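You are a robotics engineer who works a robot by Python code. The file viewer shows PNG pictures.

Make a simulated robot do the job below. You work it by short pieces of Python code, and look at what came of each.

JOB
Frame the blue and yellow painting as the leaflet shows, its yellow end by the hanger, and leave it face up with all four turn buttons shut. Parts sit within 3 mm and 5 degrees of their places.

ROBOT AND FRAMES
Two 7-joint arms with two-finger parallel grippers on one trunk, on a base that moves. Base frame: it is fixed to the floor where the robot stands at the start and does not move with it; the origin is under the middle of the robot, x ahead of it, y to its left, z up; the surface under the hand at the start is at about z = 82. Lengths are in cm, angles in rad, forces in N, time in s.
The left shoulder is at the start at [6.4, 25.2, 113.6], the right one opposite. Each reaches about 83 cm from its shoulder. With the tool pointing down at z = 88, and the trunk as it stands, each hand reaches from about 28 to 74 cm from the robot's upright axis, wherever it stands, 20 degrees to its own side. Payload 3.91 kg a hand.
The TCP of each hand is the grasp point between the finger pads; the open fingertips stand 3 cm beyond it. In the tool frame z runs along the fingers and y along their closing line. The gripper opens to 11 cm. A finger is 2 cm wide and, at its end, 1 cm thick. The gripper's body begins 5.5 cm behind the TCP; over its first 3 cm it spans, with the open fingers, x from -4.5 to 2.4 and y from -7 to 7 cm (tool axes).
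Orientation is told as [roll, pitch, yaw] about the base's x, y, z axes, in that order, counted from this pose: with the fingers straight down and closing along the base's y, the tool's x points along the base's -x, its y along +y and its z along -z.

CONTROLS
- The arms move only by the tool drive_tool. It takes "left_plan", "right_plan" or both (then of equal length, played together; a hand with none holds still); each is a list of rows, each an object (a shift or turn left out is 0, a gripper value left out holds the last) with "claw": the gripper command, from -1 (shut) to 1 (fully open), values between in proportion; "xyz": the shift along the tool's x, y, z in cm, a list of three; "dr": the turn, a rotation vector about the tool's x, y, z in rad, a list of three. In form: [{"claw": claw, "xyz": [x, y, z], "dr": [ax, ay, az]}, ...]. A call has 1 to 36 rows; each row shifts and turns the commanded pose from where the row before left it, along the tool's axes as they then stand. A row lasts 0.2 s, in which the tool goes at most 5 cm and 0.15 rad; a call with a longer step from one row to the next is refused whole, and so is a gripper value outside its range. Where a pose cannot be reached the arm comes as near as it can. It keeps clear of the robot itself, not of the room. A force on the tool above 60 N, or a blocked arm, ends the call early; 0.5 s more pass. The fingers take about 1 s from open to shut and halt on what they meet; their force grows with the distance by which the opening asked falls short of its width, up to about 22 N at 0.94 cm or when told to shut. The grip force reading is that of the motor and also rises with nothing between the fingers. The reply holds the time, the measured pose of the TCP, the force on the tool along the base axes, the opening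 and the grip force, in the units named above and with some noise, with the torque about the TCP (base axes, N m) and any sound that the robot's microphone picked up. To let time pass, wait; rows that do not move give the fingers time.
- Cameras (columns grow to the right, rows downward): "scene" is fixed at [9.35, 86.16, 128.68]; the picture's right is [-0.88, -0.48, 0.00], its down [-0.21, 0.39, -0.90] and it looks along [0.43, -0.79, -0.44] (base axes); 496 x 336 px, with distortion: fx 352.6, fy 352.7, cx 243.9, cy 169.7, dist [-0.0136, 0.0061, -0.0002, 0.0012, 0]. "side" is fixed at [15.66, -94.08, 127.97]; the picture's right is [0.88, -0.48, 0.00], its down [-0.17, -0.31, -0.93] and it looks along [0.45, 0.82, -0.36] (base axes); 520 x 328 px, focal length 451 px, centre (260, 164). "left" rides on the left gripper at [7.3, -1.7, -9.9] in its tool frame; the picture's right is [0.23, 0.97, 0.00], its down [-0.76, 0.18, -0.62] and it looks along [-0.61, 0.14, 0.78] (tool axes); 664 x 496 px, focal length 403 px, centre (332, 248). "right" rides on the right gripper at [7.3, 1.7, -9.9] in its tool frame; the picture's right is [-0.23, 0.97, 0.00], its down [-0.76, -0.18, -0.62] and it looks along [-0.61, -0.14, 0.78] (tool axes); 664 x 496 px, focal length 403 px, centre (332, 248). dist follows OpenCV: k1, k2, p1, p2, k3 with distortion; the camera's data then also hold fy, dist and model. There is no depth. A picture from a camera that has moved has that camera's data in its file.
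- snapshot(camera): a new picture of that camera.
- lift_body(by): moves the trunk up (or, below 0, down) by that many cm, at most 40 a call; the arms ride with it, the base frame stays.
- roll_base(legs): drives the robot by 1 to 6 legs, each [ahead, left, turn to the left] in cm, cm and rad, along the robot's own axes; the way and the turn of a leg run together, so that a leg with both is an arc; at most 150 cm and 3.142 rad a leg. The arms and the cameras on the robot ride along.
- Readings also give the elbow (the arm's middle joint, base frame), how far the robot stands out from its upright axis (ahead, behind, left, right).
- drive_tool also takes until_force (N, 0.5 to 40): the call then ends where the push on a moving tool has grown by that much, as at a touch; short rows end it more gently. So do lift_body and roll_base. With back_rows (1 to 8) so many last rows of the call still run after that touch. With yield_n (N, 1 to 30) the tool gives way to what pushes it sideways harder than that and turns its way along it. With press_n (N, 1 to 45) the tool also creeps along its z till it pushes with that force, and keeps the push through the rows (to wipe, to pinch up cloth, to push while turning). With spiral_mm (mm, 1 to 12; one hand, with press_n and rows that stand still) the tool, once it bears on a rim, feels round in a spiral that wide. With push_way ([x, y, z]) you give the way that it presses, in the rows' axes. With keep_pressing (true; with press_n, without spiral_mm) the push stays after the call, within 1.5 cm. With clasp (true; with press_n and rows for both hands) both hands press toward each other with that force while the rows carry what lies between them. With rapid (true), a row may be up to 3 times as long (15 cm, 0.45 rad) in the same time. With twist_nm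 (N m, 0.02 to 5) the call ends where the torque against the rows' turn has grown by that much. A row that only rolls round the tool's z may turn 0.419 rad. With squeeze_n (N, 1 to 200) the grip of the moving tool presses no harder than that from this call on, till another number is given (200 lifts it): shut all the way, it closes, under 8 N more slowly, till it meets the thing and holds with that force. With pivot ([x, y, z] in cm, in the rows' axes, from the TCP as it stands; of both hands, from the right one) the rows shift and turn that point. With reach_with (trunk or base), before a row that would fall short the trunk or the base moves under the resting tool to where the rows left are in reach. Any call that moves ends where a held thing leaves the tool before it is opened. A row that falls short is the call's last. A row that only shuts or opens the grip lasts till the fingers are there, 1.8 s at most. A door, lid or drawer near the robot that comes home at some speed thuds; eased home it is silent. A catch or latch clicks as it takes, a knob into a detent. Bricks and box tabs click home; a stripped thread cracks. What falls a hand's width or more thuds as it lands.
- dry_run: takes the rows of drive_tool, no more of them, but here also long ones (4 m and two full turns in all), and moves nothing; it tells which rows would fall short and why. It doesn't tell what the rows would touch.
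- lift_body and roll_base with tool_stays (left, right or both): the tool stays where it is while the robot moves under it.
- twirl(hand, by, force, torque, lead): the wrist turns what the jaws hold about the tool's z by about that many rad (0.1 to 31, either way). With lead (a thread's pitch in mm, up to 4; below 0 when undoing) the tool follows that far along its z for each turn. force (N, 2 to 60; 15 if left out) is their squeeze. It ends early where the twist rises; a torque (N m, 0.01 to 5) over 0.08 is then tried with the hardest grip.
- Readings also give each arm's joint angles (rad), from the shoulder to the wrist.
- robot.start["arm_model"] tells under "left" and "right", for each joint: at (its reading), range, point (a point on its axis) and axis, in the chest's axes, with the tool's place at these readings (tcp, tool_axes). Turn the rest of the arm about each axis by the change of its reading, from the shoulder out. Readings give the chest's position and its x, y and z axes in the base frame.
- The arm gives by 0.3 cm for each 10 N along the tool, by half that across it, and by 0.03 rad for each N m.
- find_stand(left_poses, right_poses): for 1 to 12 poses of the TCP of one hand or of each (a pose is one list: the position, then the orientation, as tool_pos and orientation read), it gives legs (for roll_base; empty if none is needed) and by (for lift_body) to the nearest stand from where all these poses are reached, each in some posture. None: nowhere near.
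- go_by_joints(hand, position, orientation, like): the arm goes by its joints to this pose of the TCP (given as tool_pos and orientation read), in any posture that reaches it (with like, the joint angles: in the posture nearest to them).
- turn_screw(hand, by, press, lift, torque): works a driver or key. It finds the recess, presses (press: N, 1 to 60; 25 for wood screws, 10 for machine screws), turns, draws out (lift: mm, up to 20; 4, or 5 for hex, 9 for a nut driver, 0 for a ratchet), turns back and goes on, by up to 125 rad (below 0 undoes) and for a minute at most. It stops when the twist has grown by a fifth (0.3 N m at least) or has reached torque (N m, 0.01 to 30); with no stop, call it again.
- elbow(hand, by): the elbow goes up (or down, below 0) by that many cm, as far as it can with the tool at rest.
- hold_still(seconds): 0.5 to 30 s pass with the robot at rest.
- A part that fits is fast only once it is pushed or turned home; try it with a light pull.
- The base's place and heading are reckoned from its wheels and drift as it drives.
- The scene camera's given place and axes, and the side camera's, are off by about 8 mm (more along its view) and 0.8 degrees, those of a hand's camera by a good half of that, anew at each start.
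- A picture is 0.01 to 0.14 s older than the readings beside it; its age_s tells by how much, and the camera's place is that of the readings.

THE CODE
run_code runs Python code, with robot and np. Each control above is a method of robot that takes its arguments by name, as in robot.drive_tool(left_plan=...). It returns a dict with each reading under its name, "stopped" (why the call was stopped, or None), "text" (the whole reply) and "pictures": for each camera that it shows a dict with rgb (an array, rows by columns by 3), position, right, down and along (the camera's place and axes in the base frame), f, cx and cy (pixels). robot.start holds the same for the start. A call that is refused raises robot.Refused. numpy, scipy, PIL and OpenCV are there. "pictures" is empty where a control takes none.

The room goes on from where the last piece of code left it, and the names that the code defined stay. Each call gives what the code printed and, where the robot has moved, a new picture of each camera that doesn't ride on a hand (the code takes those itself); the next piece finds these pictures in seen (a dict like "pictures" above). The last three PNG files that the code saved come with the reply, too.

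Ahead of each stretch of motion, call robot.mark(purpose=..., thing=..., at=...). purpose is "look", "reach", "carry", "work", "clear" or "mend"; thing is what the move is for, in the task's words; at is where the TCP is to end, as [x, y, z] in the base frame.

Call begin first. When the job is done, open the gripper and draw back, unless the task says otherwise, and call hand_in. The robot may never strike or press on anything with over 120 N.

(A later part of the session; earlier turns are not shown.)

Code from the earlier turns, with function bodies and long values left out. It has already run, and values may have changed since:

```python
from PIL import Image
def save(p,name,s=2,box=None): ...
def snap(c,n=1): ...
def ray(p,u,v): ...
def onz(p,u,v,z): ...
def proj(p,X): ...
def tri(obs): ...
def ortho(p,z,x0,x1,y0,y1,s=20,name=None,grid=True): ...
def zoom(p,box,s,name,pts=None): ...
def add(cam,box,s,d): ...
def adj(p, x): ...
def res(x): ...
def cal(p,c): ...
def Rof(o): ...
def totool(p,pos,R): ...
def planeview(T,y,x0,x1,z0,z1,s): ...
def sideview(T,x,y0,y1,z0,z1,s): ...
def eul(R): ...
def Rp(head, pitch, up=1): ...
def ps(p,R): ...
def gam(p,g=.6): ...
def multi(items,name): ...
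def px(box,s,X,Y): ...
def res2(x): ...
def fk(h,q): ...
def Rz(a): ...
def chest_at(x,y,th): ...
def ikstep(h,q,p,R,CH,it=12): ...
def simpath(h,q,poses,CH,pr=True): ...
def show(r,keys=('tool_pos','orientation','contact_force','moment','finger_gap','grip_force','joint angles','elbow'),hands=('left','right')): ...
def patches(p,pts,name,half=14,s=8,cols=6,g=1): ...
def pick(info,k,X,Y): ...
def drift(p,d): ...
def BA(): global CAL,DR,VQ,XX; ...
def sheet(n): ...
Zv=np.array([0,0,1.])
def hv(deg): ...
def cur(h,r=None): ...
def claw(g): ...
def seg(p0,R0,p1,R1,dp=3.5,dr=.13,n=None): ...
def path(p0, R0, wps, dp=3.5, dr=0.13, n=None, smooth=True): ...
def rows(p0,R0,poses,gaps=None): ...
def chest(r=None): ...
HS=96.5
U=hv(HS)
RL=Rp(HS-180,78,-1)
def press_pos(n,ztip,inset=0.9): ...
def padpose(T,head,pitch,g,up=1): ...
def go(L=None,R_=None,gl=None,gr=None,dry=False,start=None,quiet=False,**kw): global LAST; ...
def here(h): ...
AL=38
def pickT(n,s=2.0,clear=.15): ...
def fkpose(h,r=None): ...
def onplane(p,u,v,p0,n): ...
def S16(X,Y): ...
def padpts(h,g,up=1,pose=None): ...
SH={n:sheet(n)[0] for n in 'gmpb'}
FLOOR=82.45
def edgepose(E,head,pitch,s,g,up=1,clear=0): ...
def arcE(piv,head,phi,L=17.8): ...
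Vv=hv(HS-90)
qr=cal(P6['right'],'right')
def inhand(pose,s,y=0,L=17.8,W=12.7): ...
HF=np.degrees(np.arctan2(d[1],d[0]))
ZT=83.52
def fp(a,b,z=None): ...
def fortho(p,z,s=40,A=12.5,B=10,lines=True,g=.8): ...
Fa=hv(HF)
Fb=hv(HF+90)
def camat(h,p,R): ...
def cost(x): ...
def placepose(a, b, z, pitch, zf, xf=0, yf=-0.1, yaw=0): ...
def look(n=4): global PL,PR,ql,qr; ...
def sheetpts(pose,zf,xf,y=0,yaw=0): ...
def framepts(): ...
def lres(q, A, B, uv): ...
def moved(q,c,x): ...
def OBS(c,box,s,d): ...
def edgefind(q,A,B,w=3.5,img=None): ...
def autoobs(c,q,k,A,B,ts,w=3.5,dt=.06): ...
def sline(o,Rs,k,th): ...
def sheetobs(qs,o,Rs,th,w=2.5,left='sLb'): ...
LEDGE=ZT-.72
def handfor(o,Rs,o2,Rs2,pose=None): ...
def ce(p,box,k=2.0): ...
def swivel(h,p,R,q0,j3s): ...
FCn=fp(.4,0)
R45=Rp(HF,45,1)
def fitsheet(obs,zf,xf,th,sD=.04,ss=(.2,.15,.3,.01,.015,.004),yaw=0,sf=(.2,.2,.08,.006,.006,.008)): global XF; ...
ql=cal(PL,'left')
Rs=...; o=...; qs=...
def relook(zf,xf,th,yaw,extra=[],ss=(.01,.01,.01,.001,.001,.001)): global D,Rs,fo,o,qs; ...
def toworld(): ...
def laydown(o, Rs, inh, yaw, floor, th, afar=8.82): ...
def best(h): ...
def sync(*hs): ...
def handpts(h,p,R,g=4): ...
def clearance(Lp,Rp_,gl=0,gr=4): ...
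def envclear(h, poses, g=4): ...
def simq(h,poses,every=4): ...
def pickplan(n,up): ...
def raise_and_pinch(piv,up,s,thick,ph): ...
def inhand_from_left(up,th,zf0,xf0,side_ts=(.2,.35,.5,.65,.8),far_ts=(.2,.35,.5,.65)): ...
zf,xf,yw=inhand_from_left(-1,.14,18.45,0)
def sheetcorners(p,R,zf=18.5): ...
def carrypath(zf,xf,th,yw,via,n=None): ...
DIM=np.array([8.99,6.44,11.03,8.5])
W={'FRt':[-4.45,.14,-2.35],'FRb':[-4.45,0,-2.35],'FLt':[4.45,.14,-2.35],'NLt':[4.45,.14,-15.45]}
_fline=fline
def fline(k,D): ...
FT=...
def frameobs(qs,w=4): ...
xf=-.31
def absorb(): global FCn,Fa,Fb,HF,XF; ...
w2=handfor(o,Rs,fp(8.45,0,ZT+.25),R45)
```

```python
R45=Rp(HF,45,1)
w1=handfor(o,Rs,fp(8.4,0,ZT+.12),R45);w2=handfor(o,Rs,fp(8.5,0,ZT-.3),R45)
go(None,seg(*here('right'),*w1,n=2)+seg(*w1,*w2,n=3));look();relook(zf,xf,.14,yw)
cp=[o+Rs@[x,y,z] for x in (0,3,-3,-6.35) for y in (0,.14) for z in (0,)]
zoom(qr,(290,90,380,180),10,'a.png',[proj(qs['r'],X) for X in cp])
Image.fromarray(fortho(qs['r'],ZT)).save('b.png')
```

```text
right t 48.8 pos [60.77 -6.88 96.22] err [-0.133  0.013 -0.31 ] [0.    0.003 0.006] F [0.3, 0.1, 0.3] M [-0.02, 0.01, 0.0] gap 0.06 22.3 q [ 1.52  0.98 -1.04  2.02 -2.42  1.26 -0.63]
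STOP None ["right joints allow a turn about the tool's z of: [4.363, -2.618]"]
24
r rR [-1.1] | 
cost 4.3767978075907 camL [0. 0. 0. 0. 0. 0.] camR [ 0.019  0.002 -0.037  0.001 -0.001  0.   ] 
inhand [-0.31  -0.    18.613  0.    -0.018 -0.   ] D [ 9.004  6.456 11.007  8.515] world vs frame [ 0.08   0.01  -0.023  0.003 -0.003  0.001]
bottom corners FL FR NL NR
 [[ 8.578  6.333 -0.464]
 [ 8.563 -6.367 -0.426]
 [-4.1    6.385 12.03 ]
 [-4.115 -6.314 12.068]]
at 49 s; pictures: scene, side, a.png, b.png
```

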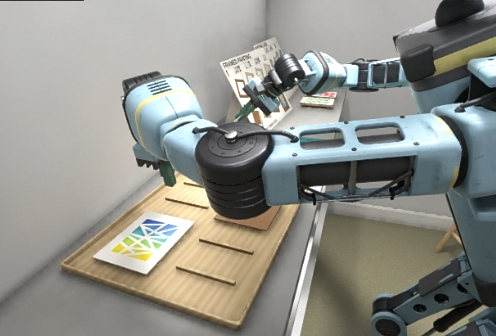

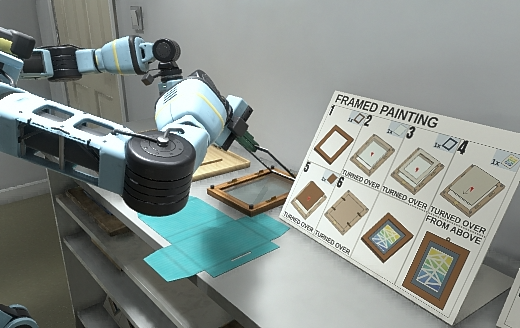

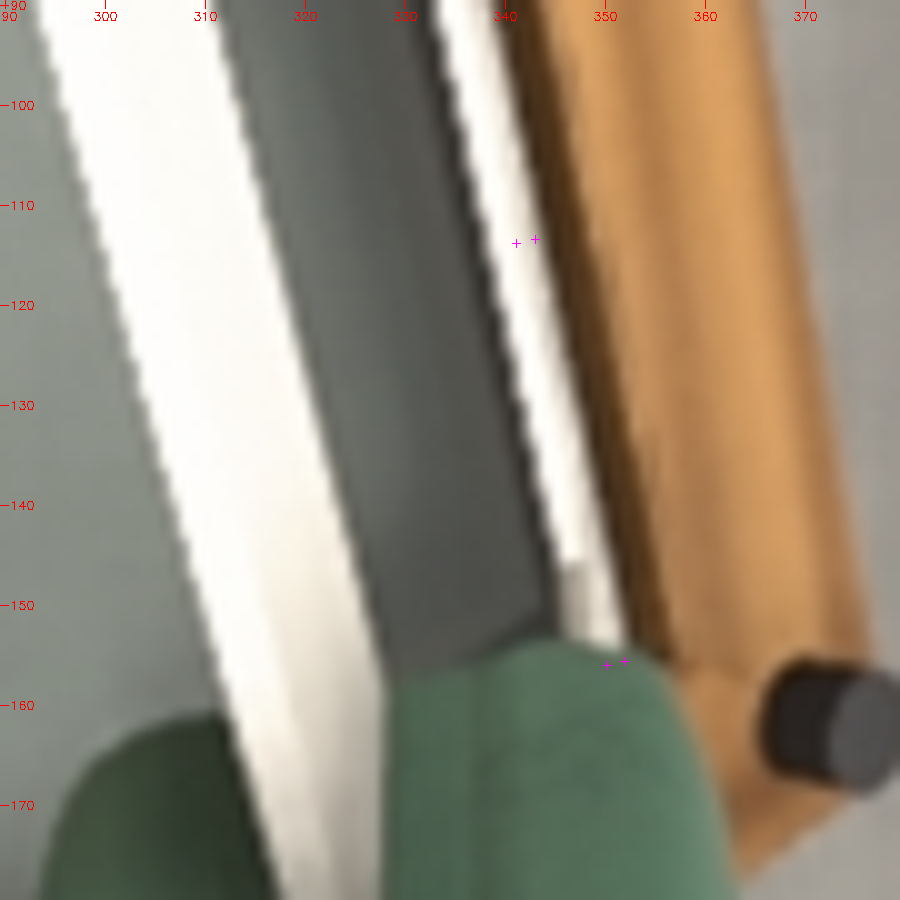

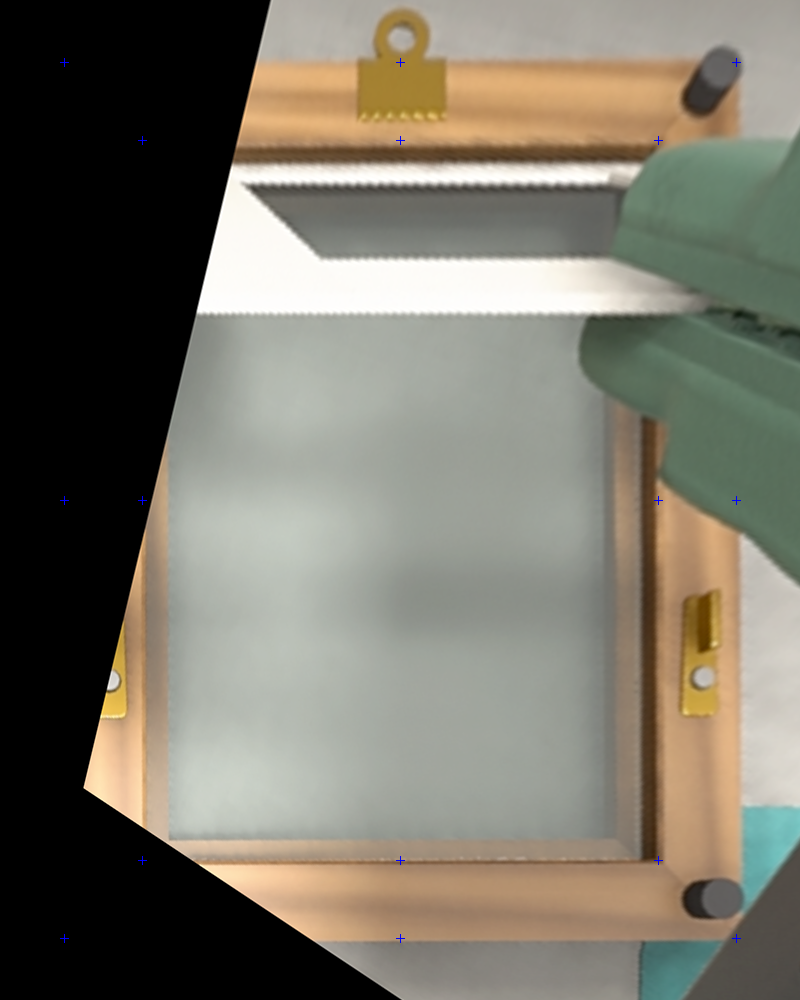

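```python
sync('right')
A,gA,B=laydown(o,Rs,[xf,-.07,zf],yw,LEDGE+.2,.14,afar=8.84)
robot.mark(purpose='carry',thing='mat',at=[float(v) for v in B[-3][0]])
go(None,A+B,None,gA+[6]*len(B))
look();save(PR,'r.png',1.6);Image.fromarray(fortho(qr,ZT)).save('b.png')
```

```text
right t 54.6 pos [58.09 -7.51 88.9 ] err [0.086 0.061 0.076] [-0.001 -0.002 -0.006] F [0.9, 0.7, 0.6] M [0.0, 0.02, 0.02] gap 6.05 0.1 q [ 1.56  0.84 -1.1   1.73 -2.    1.56 -0.82]
STOP None ["right joints allow a turn about the tool's z of: [4.189, -2.269]"]
at 55 s; pictures: scene, side, r.png, b.png
```

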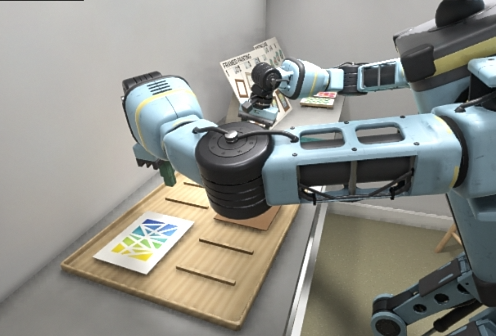

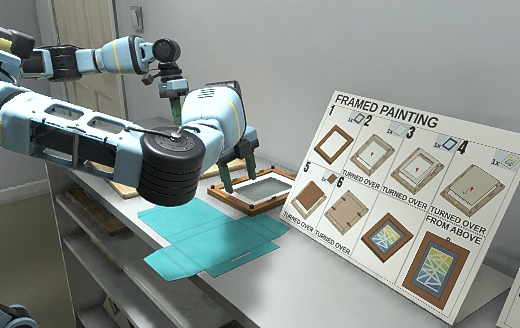

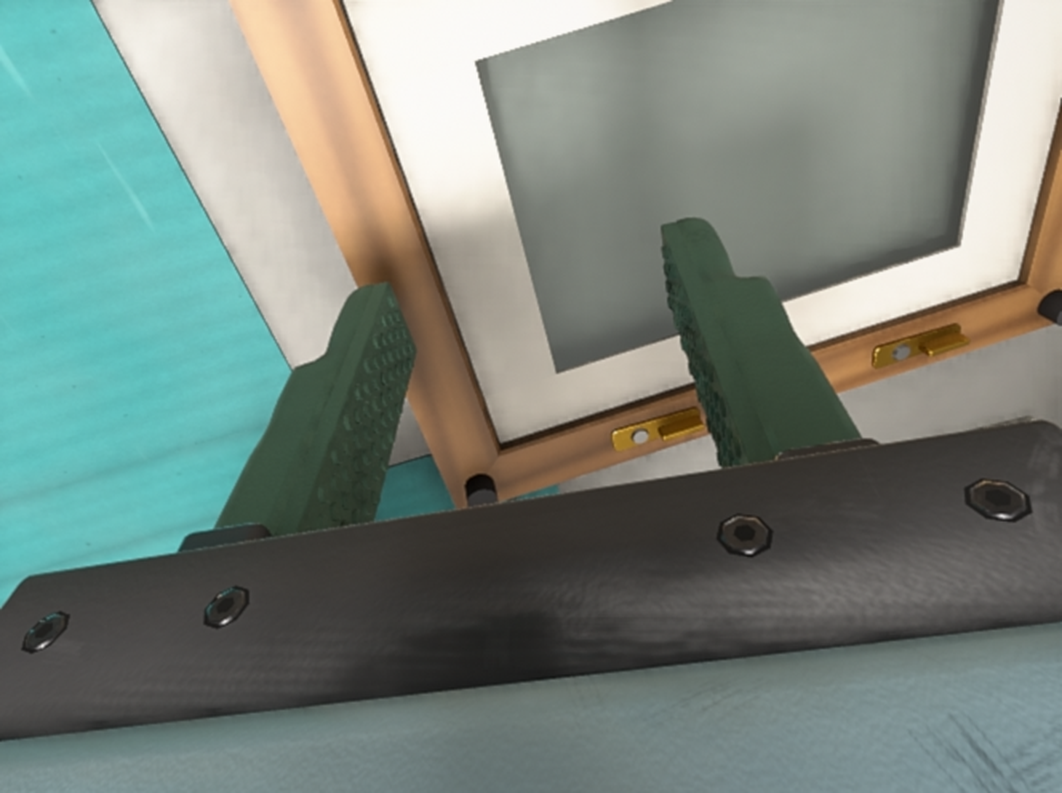

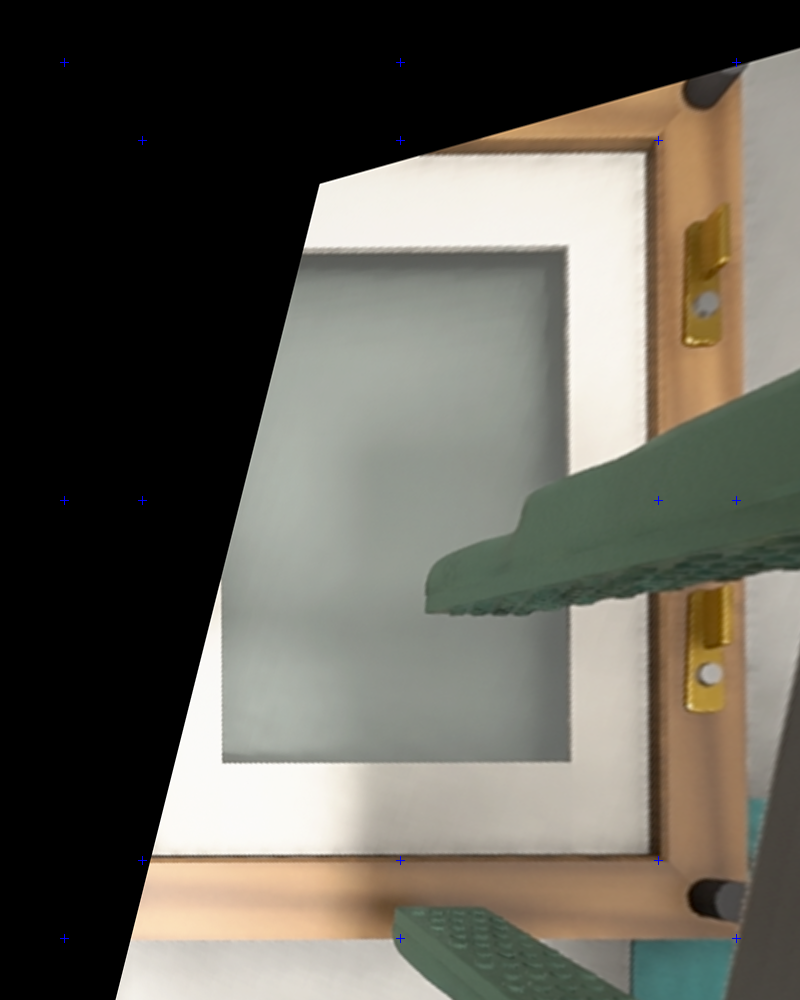

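```python
sync();S_=2.6
piv,tgt,pre=pickplan('p',-1)
p,R=here('right');Rp_=path(p,R,[(p+[0,0,3.5],R),(np.array([58,10,93.5]),seg(p,R,*pre,n=2)[0][1]),pre],dp=2.8,dr=.13)
pl,Rl=here('left');Lp=path(pl,Rl,[(press_pos('p',89)-2*U,RL),(press_pos('p',84.1),RL)],dp=2.2)
print(len(Rp_),len(Lp),clearance(Lp,Rp_),envclear('right',Rp_))
fin=edgepose(arcE(piv,HS,AL+.6),HS,AL,S_,.1,-1)
simq('right',Rp_+[tgt,fin]);go(Lp,Rp_+[tgt,fin],dry=True)
```

```text
18 11 [27.  29.6 31.4 32.4 32.9 33.  32.8 32.5 32.3 30.8 28.5 25.9 23.3 20.7
 18.1 15.5 13.  10.5] wall 4.6 leaflet 11.0
0 [ 1.62  0.84 -1.09  1.74 -1.95  1.61 -0.81] 0.000 [ 35. -32. 105.]
4 [ 1.67  0.7  -1.07  1.56 -1.76  1.67 -0.48] 0.000 [ 37. -28. 105.]
8 [ 1.69  0.46 -1.06  1.34 -1.63  1.59 -0.07] 0.000 [ 40. -20. 104.]
12 [ 1.66  0.28 -1.03  1.16 -1.57  1.41  0.27] 0.000 [ 40. -14. 103.]
16 [ 1.6   0.07 -1.01  0.96 -1.56  1.14  0.56] 0.000 [ 39.  -8. 101.]
19 [ 1.71 -0.18 -1.01  0.67 -1.55  1.05  0.61] 0.001 [ 38.   0. 105.]
every row is in reach
at 55 s; pictures: scene, side
```

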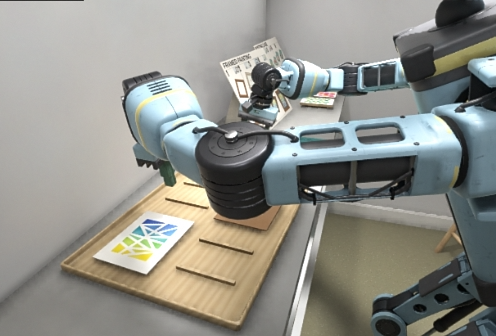

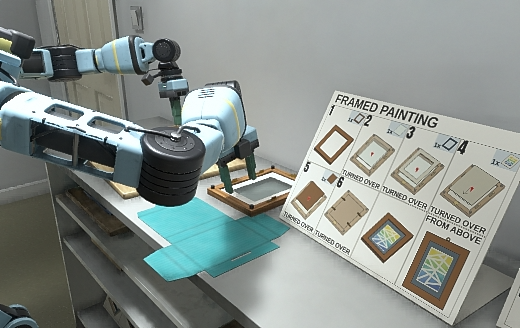

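```python
robot.mark(purpose='reach',thing='blue and yellow painting',at=[float(v) for v in tgt[0]])
go(Lp,Rp_,0,3.5);sync()
robot.mark(purpose='work',thing='blue and yellow painting',at=[float(v) for v in press_pos('p',82.8)])
a_=(press_pos('p',83.75),RL)
go([a_]+seg(*a_,press_pos('p',82.8),RL,n=5),until_force=5)
look()
pts=[arcE(piv,HS,11.2)+k*Vv for k in (-6.35,-3,0,3,6.35)]+[piv+k*Vv for k in (-6.35,0,6.35)]
zoom(gam(qr,.8),(0,0,664,400),2,'r.png',[proj(qr,X) for X in pts]);zoom(ql,(0,0,664,400),2,'l.png',[proj(ql,X) for X in pts])
```

```text
left t 58.6 pos [55.89 51.68 87.34] err [0.082 0.094 0.306] [ 0.005 -0.005  0.007] F [0.1, -0.2, 1.1] M [-0.01, -0.01, -0.02] gap 0.0 17.2 q [ 1.77  0.63 -1.28  1.02  1.51 -1.5   0.3 ]
right t 58.6 pos [57.88 31.71 90.16] err [-0.206  0.116  0.014] [-0.004  0.006  0.004] F [-0.1, 0.2, 0.1] M [-0.01, -0.04, -0.01] gap 3.51 0.0 q [ 1.54 -0.03 -0.86  0.89 -1.7   1.14  0.62]
STOP None ["left joints allow a turn about the tool's z of: [3.142, -2.618]", "right joints allow a turn about the tool's z of: [2.443, -3.491]"]
left t 60.1 pos [55.84 51.72 85.79] err [0.032 0.134 0.056] [-0.001  0.004 -0.004] F [0.1, 0.9, 2.0] M [0.02, 0.02, -0.01] gap 0.0 17.6 q [ 1.75  0.61 -1.27  0.98  1.51 -1.49  0.27]
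STOP None ["left joints allow a turn about the tool's z of: [3.142, -2.618]"]
at 60 s; pictures: scene, side, r.png, l.png
```

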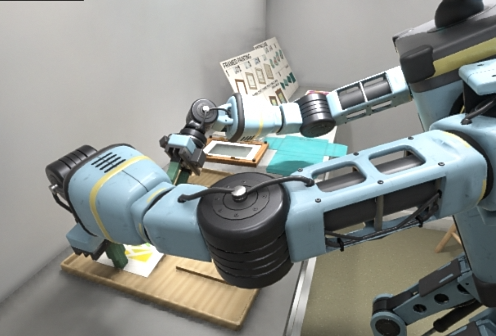

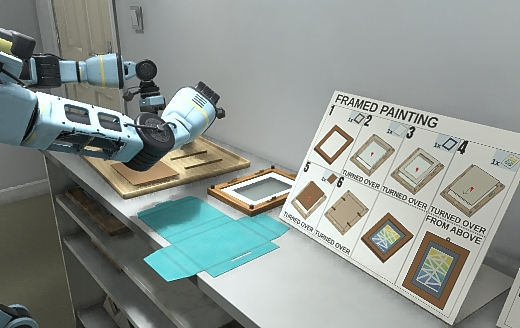

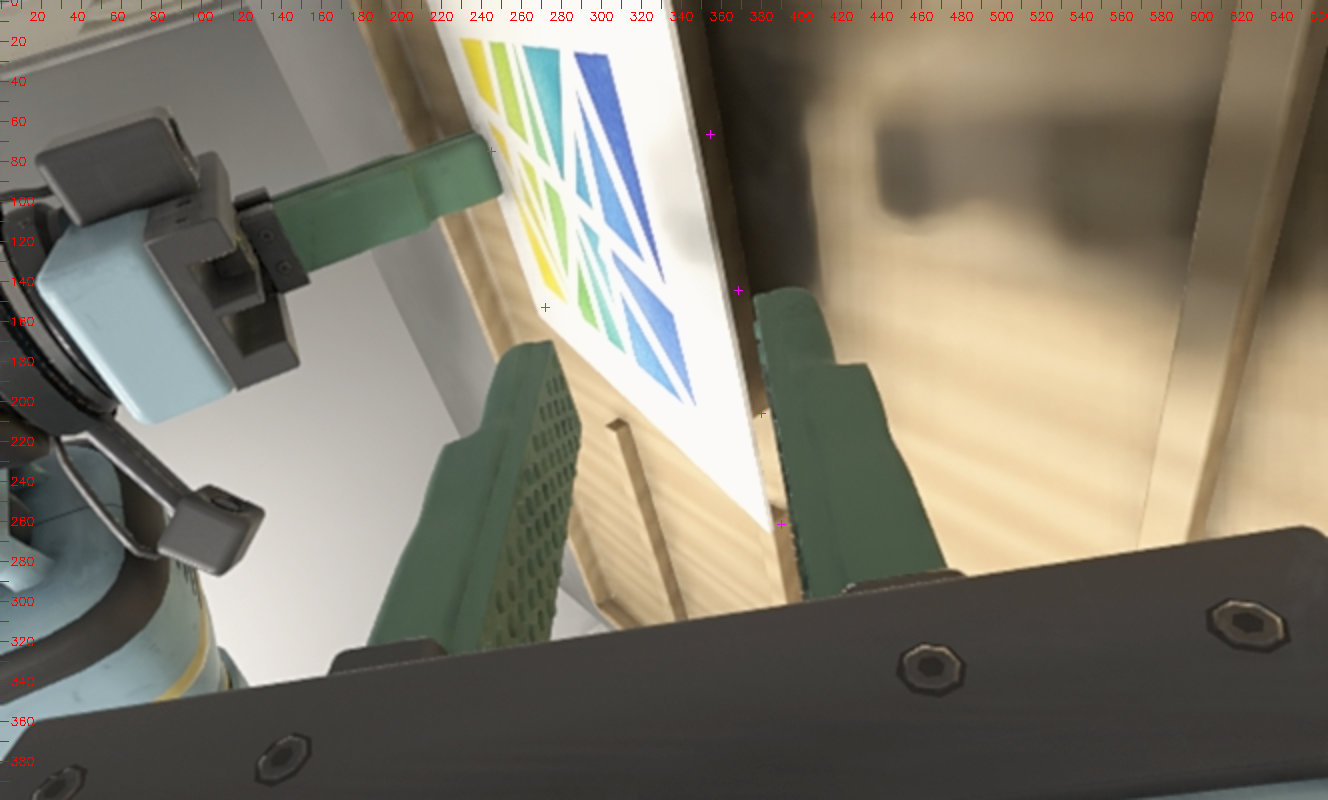

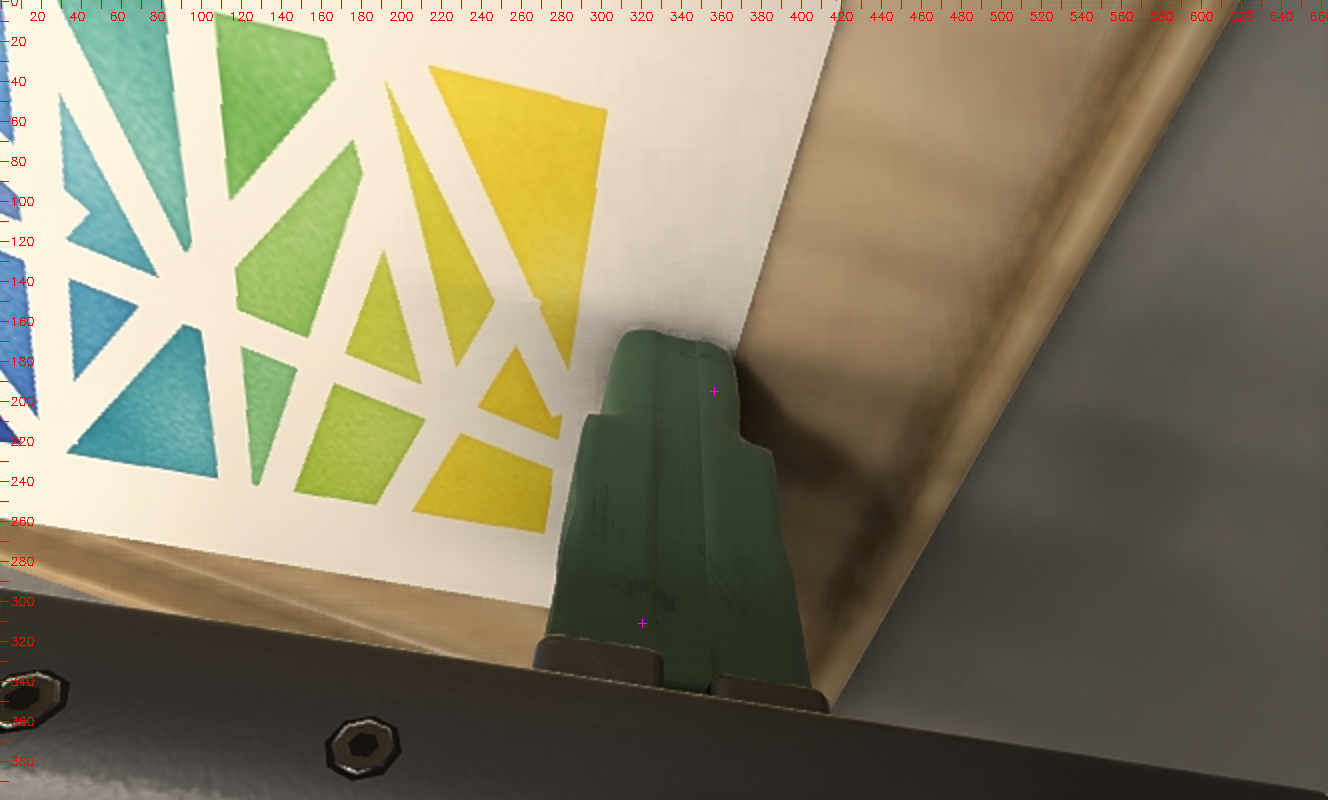

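```python
piv=piv+.1*U
zE=onplane(qr,737/2-.5,330/2-.5,SH['p']-8.5*U,U)[2];ph=np.degrees(np.arcsin((zE-FLOOR)/17.8));print(zE,ph);ph=min(ph,11.7)
assert ph>10.5
tgt=edgepose(arcE(piv,HS,ph),HS,AL,S_,3.5,-1,clear=.2)
robot.mark(purpose='reach',thing='blue and yellow painting',at=[float(v) for v in fin[0]])
go(None,[(tgt[0]-3.3*tgt[1][:,2],tgt[1])]+seg(tgt[0]-3.3*tgt[1][:,2],tgt[1],*tgt,n=3))
raise_and_pinch(piv+[0,0,.1],-1,S_,.1,ph-.3);sync();look()
pts=sheetpts(here('right'),18.45,0)
zoom(gam(qr,.8),(0,0,664,400),2,'r.png',[proj(qr,X) for X in pts]);zoom(ql,(0,0,664,400),2,'l.png',[proj(ql,X) for X in pts])
zf,xf,yw=inhand_from_left(-1,.1,18.45,0)
```

```text
86.06641984465733 11.7223732880858
right t 61.4 pos [57.8  35.17 87.57] err [ 0.13  -0.077  0.043] [ 0.001 -0.008 -0.005] F [0.0, 0.0, 0.7] M [-0.02, 0.0, 0.01] gap 3.51 0.1 q [ 1.56 -0.16 -0.87  0.68 -1.7   1.07  0.51]
STOP None ["right joints allow a turn about the tool's z of: [2.443, -3.491]"]
left t 64.7 pos [55.56 53.93 93.55] err [ 0.023 -0.041 -0.184] [-0.001  0.004 -0.004] F [-0.6, -0.7, 0.6] M [0.02, 0.0, -0.01] gap 0.0 17.4 q [ 1.86  0.65 -1.22  0.99  1.52 -1.64  0.26]
right t 64.7 pos [57.51 37.83 93.93] err [ 0.134  0.004 -0.011] [ 0.005 -0.004 -0.002] F [-0.5, 0.3, 0.5] M [0.12, 0.0, 0.01] gap 0.03 22.2 q [ 1.67 -0.2  -0.87  0.68 -1.7   1.1   0.62]
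STOP None ["left joints allow a turn about the tool's z of: [3.142, -2.618]", "right joints allow a turn about the tool's z of: [2.443, -3.491]"]
[[ 6.064  6.079  6.087  6.103  6.112]
 [14.827 12.181  9.532  6.88   4.228]] [[-3.799 -1.873  0.054  1.984]
 [18.805 18.82  18.834 18.855]]
zf 18.83589841096892 xf -0.30344998236985354 yaw -0.0045286585109286775 -0.008533428584890548
at 65 s; pictures: scene, side, r.png, l.png
```

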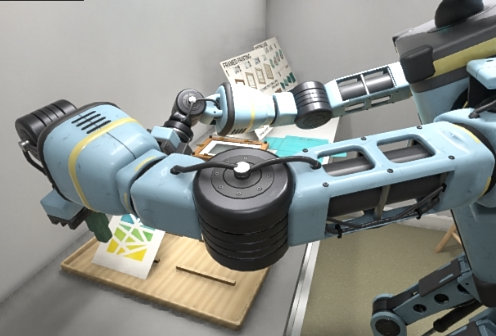

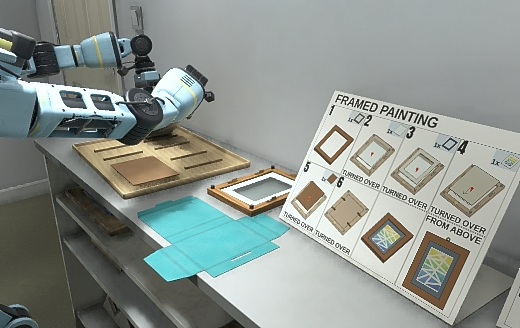

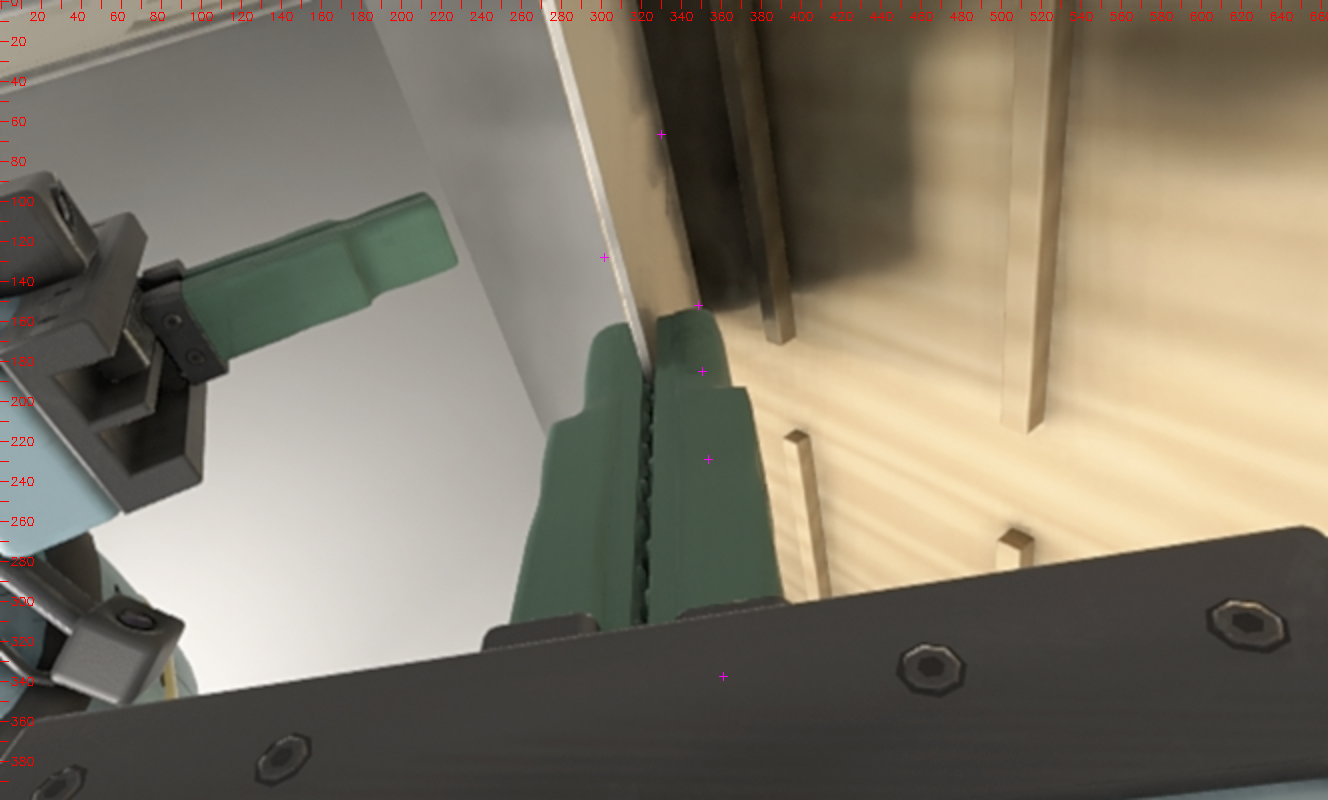

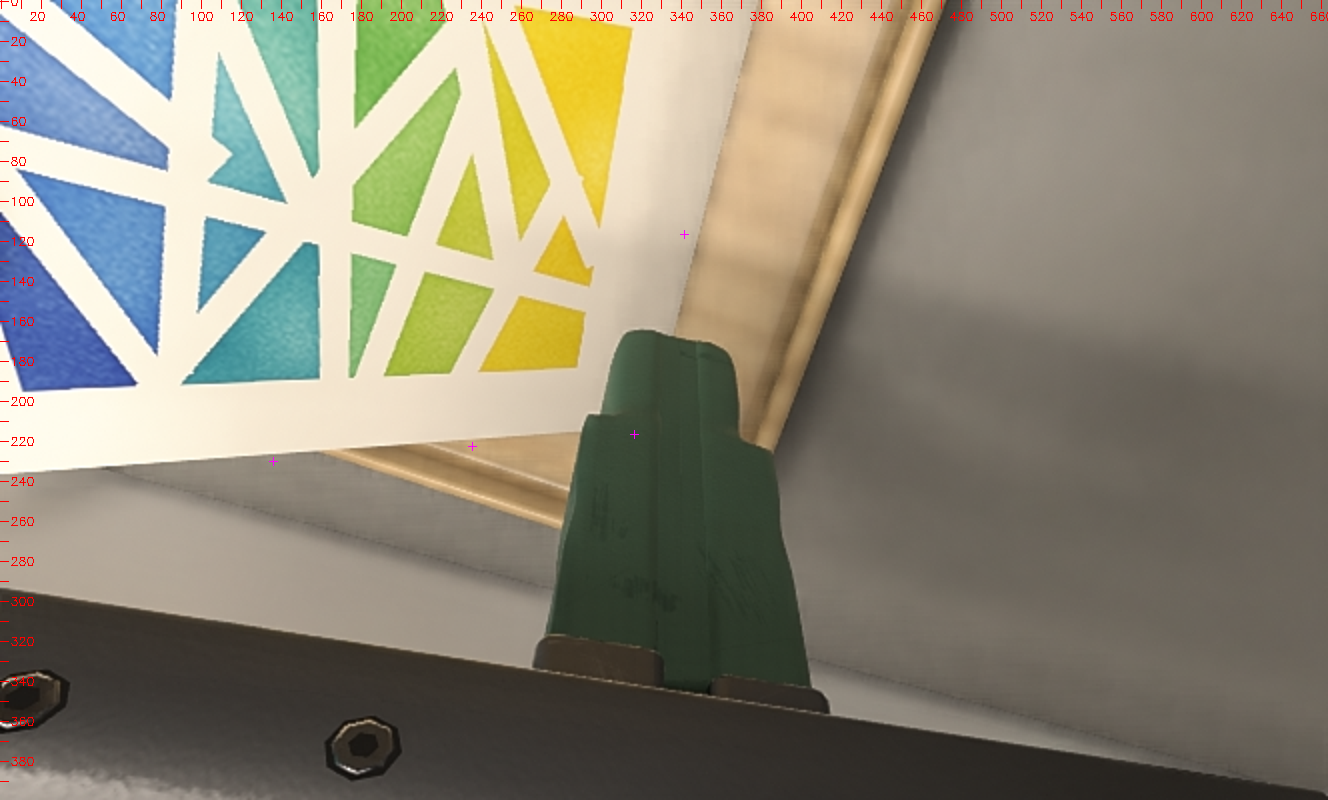

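```python
xf-=.15;FCn=fp(.05,0)
def carry2(zf,xf,th,yw,via):
    P_=carrypath(zf,xf,th,yw,via);end=(P_[-1][0]+.2*Zv,P_[-1][1])
    P_=[seg(*here('right'),*P_[0],n=3)[0]]+P_[:-1]+[(P_[-2][0]*.3+end[0]*.7,seg(*P_[-2],*end,n=10)[6][1]),end]
    print(len(P_),clearance([here('left')],P_,0,0).min(),envclear('right',P_,0))
    low=[round(float(sheetcorners(*x,zf)[:,2].min()),1) for x in P_];wl=min(((np.array([80,0,0])-sheetcorners(*x,zf))@hv(12.3)).min() for x in P_)
    lp,lr=handpts('left',*here('left'),0);lc=min((np.linalg.norm(sheetcorners(*x,zf)[:,None]-lp,axis=2)-lr).min() for x in P_)
    print('low',low,'wall',wl,'left',lc)
    t=robot.dry_run(right_plan=rows(*here('right'),P_))['text'];print(t)
    assert 'every row' in t and wl>3 and lc>2 and min(low[3:-2])>85
    return P_
Rp_=carry2(zf,xf,.1,yw,[([61,22,89.5],.5)])
robot.mark(purpose='carry',thing='blue and yellow painting',at=[float(v) for v in Rp_[-1][0]])
go(None,Rp_);sync('right');look()
FT=dict(oF=[.15,.2,.3,.63,.68],oN=[.25,.4],oR=[.12,.18,.38,.45],oHL=[.5,.7],oHR=[.5,.7])
def blob(q,X,rad,dark=False):
    # centre of a grey disc (foot top or screw head) by its rim
    u=proj(q,X);return u
relook(zf,xf,.1,yw)
cp=[o+Rs@[x,y,z] for x in (0,3,-3,-6.35) for y in (0,.1) for z in (0,-17.8)]
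zoom(qr,(290,90,380,180),10,'a.png',[proj(qs['r'],X) for X in cp])
Image.fromarray(fortho(qs['r'],ZT)).save('b.png')
KP={'kFR':fp(10,-7.44,ZT+.8),'kNR':fp(-10,-7.44,ZT+.8),'scrNR':fp(-4.5,-7.44,ZT+.25),'ring':fp(11.55,0,ZT+.08)}
iK=patches(qs['r'],KP,'c.png',half=14,s=10,cols=4)
```

```text
26 9.3 wall 3.8 leaflet 13.2
low [83.2, 85.0, 85.8, 86.1, 86.4, 86.6, 86.8, 86.9, 87.0, 87.1, 87.2, 87.2, 87.2, 87.2, 87.2, 87.2, 87.3, 87.3, 87.3, 87.2, 87.2, 87.1, 87.0, 86.7, 85.1, 84.4] wall 6.068135675717191 left 4.911603347042032
every row is in reach
right t 70.4 pos [60.3  -6.84 97.86] err [-0.058 -0.016  0.084] [-0.003  0.005  0.001] F [0.3, 0.7, -0.2] M [-0.02, 0.01, 0.0] gap 0.03 22.1 q [ 1.66  1.   -1.17  2.04 -2.36  1.26 -0.58]
STOP None ["right joints allow a turn about the tool's z of: [4.363, -2.618]"]
14

cost 0.49300715384468907 camL [0. 0. 0. 0. 0. 0.] camR [ 0.    -0.003  0.02  -0.    -0.001 -0.   ] 
inhand [-0.453  0.    18.836  0.    -0.006 -0.   ] D [ 8.99   6.44  11.025  8.498] world vs frame [ 0.001 -0.014  0.013 -0.    -0.002 -0.003]
bottom corners FL FR NL NR
 [[ 8.128  6.356  0.957]
 [ 8.08  -6.344  0.975]
 [-4.409  6.421 13.592]
 [-4.457 -6.279 13.61 ]]
at 70 s; pictures: scene, side, a.png, b.png, c.png
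```

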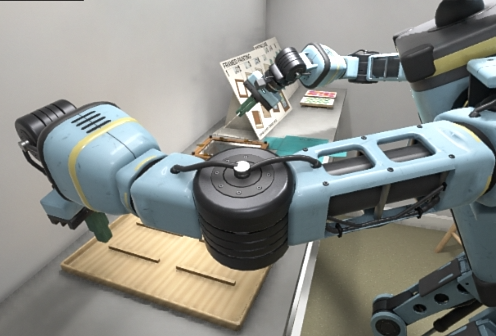

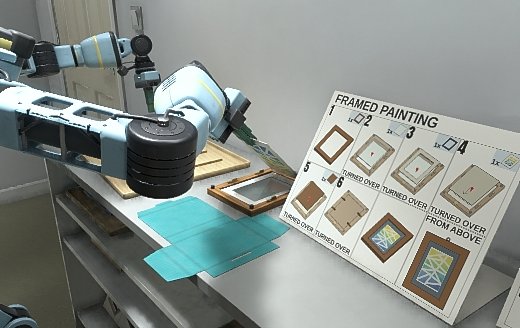

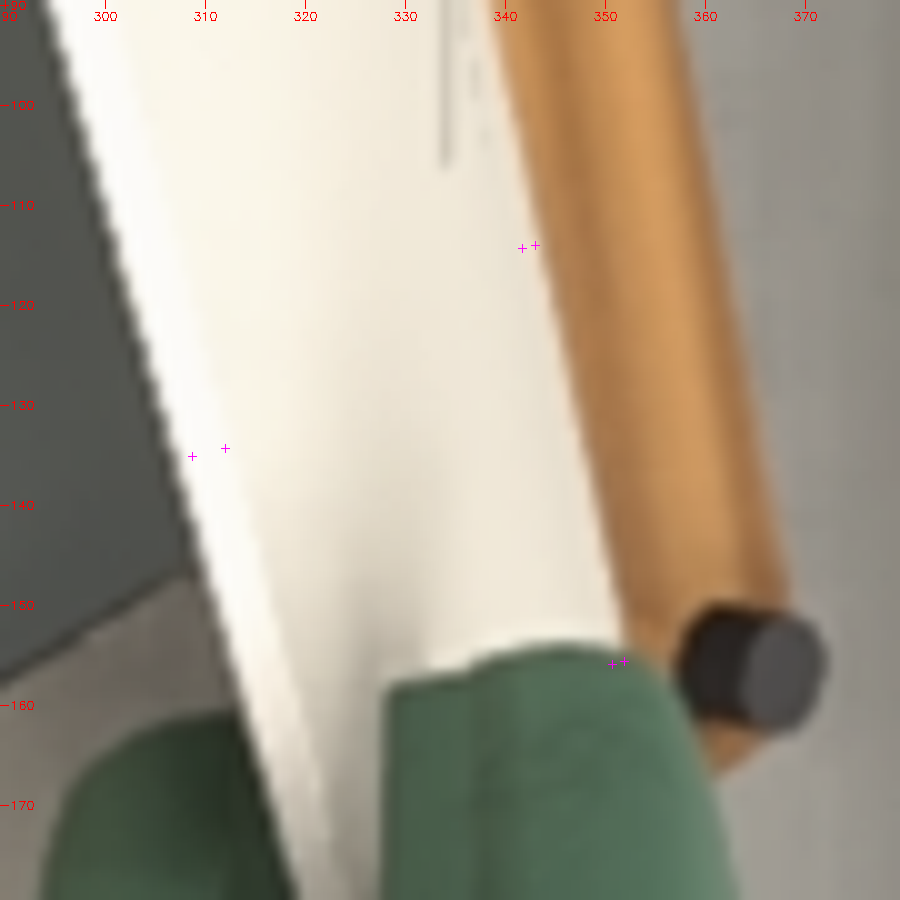

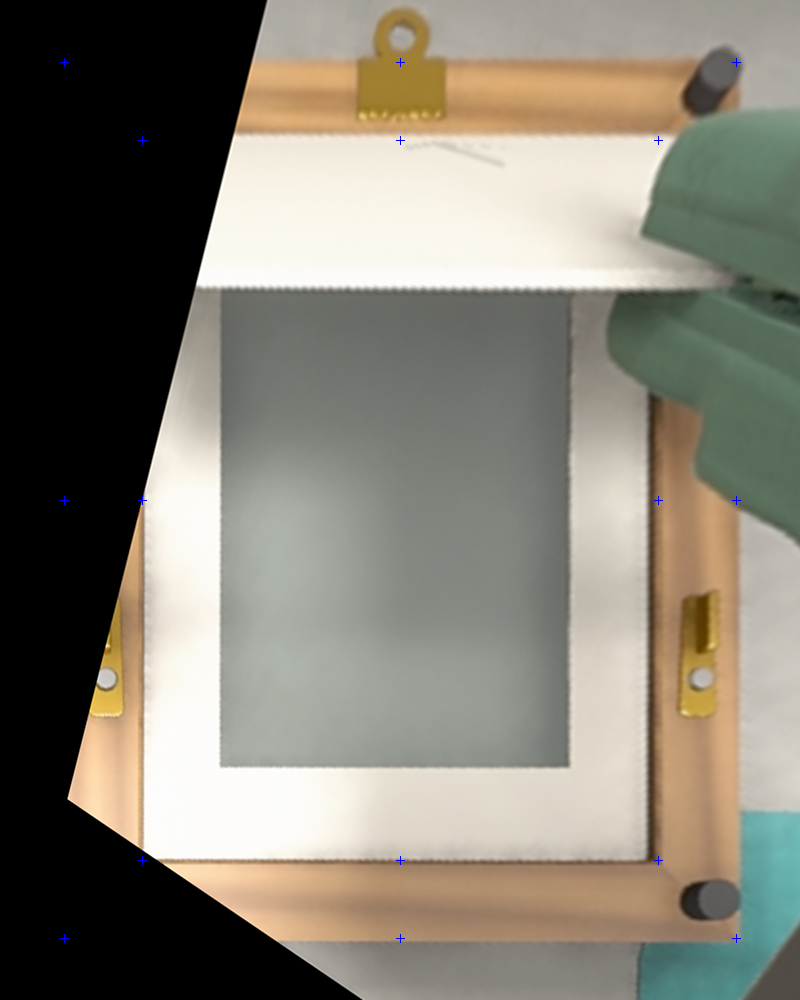

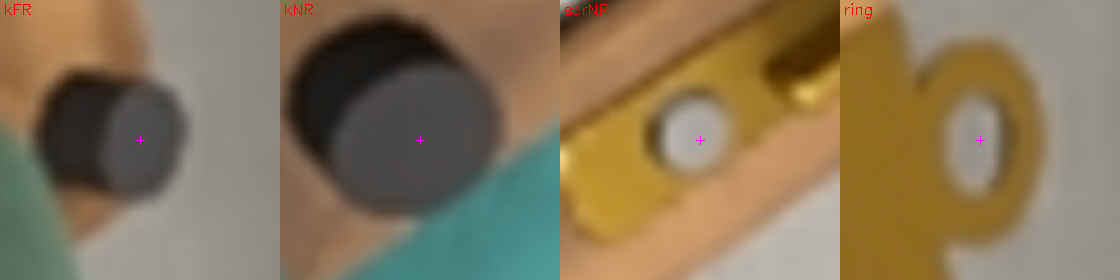

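```python
R45=Rp(HF,45,1)
w1=handfor(o,Rs,fp(8.4,0,ZT+.2),R45);w2=handfor(o,Rs,fp(8.5,0,ZT-.2),R45)
go(None,seg(*here('right'),*w1,n=3)+seg(*w1,*w2,n=3));look();relook(zf,xf,.1,yw)
cp=[o+Rs@[x,y,z] for x in (0,3,-3,-6.35) for y in (0,.1) for z in (0,)]
zoom(qr,(290,90,380,180),10,'a.png',[proj(qs['r'],X) for X in cp])
Image.fromarray(fortho(qs['r'],ZT)).save('b.png')
```

```text
right t 71.9 pos [60.71 -6.75 96.59] err [ 0.057 -0.012 -0.093] [ 0.002 -0.003 -0.004] F [-0.3, 0.3, 0.4] M [0.01, 0.01, 0.07] gap 0.03 22.3 q [ 1.63  1.   -1.18  2.02 -2.39  1.23 -0.57]
STOP None ["right joints allow a turn about the tool's z of: [4.363, -2.618]"]
14

cost 1.3194420871127424 camL [0. 0. 0. 0. 0. 0.] camR [-0.017  0.018 -0.018  0.    -0.    -0.   ] 
inhand [-0.453  0.    18.836 -0.    -0.006  0.   ] D [ 8.99   6.44  11.026  8.501] world vs frame [-0.071  0.077 -0.011  0.    -0.003 -0.004]
bottom corners FL FR NL NR
 [[ 8.584  6.29  -0.202]
 [ 8.535 -6.41  -0.216]
 [-4.063  6.326 12.323]
 [-4.112 -6.374 12.31 ]]
at 72 s; pictures: scene, side, a.png, b.png
```

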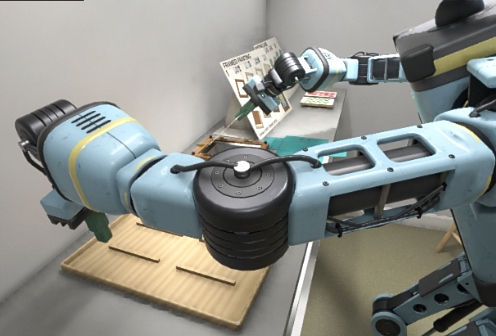

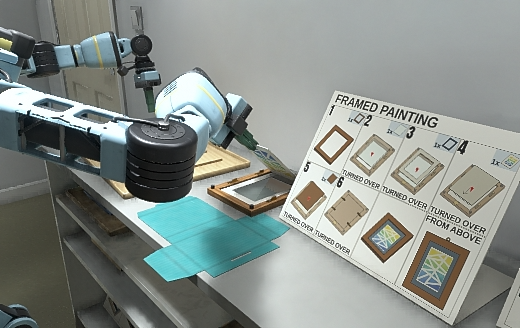

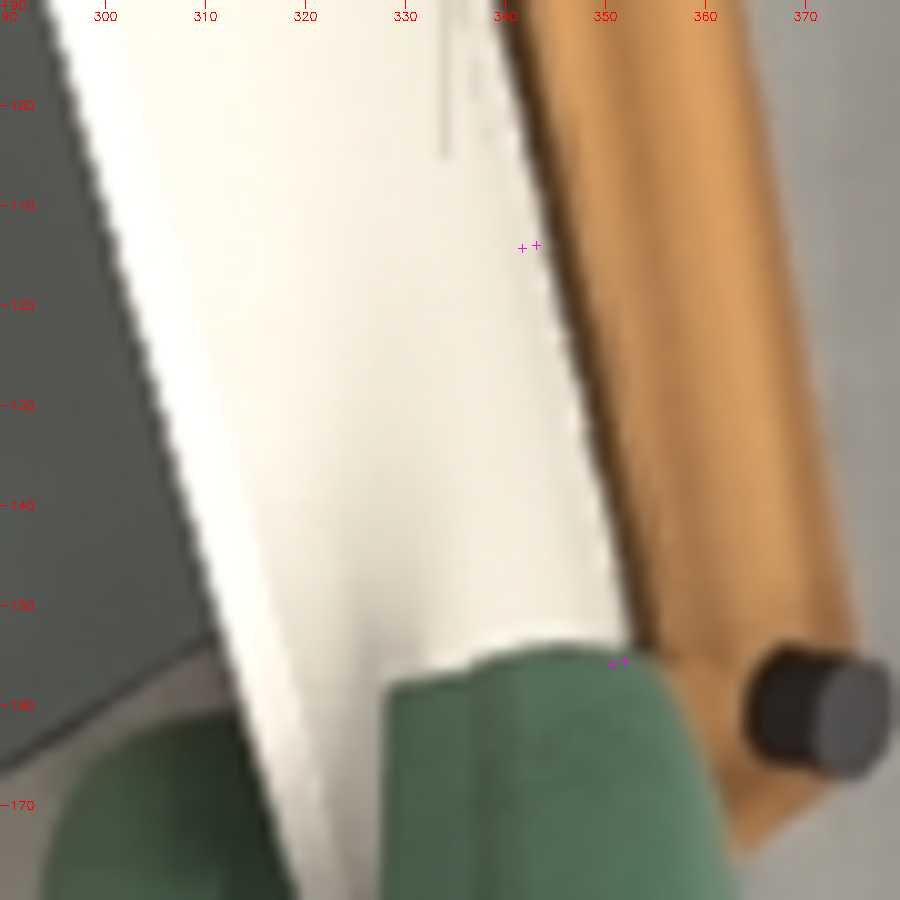

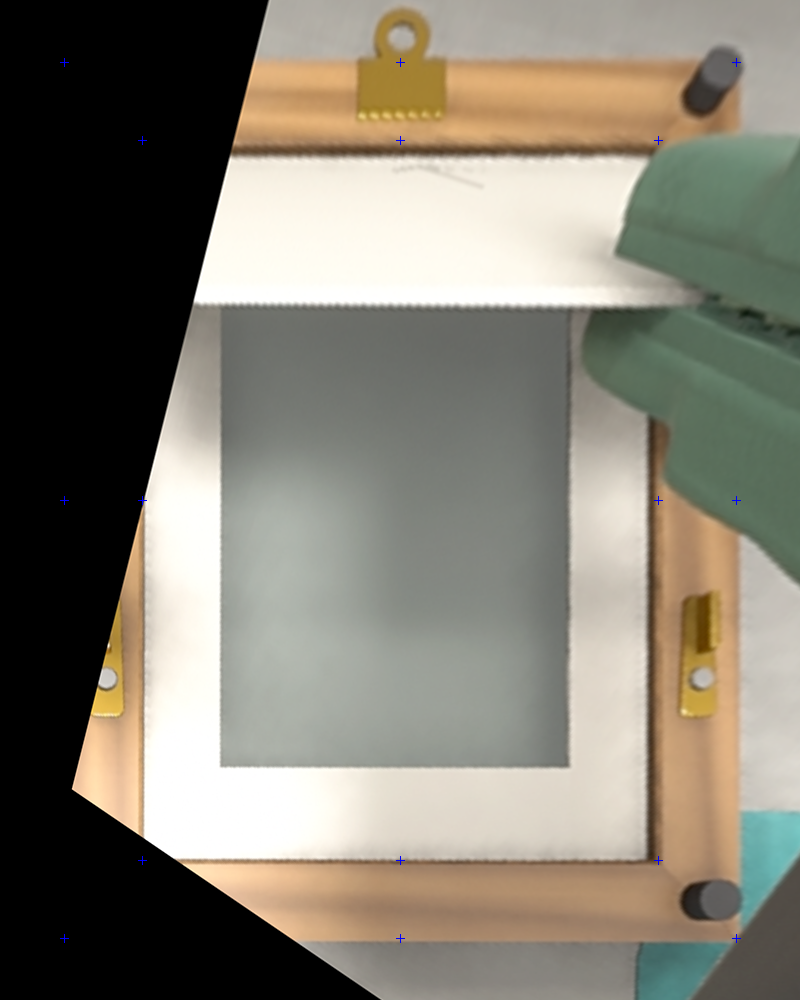

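```python
sync('right')
A,gA,B=laydown(o-Fb*.03,Rs,[xf,-.05,zf],yw,LEDGE+.34,.1,afar=8.85)
robot.mark(purpose='carry',thing='blue and yellow painting',at=[float(v) for v in B[-3][0]])
go(None,A+B,None,gA+[6]*len(B))
look();save(PR,'r.png',1.6);Image.fromarray(fortho(qr,ZT,g=1.1)).save('b.png')
```

```text
right t 77.7 pos [58.12 -7.36 88.82] err [ 0.056 -0.057  0.106] [-0.003 -0.003  0.004] F [0.0, 0.5, 0.2] M [0.01, 0.01, 0.0] gap 6.04 0.0 q [ 1.65  0.85 -1.23  1.72 -1.96  1.5  -0.8 ]
STOP None ["right joints allow a turn about the tool's z of: [4.189, -2.269]"]
at 78 s; pictures: scene, side, r.png, b.png
```

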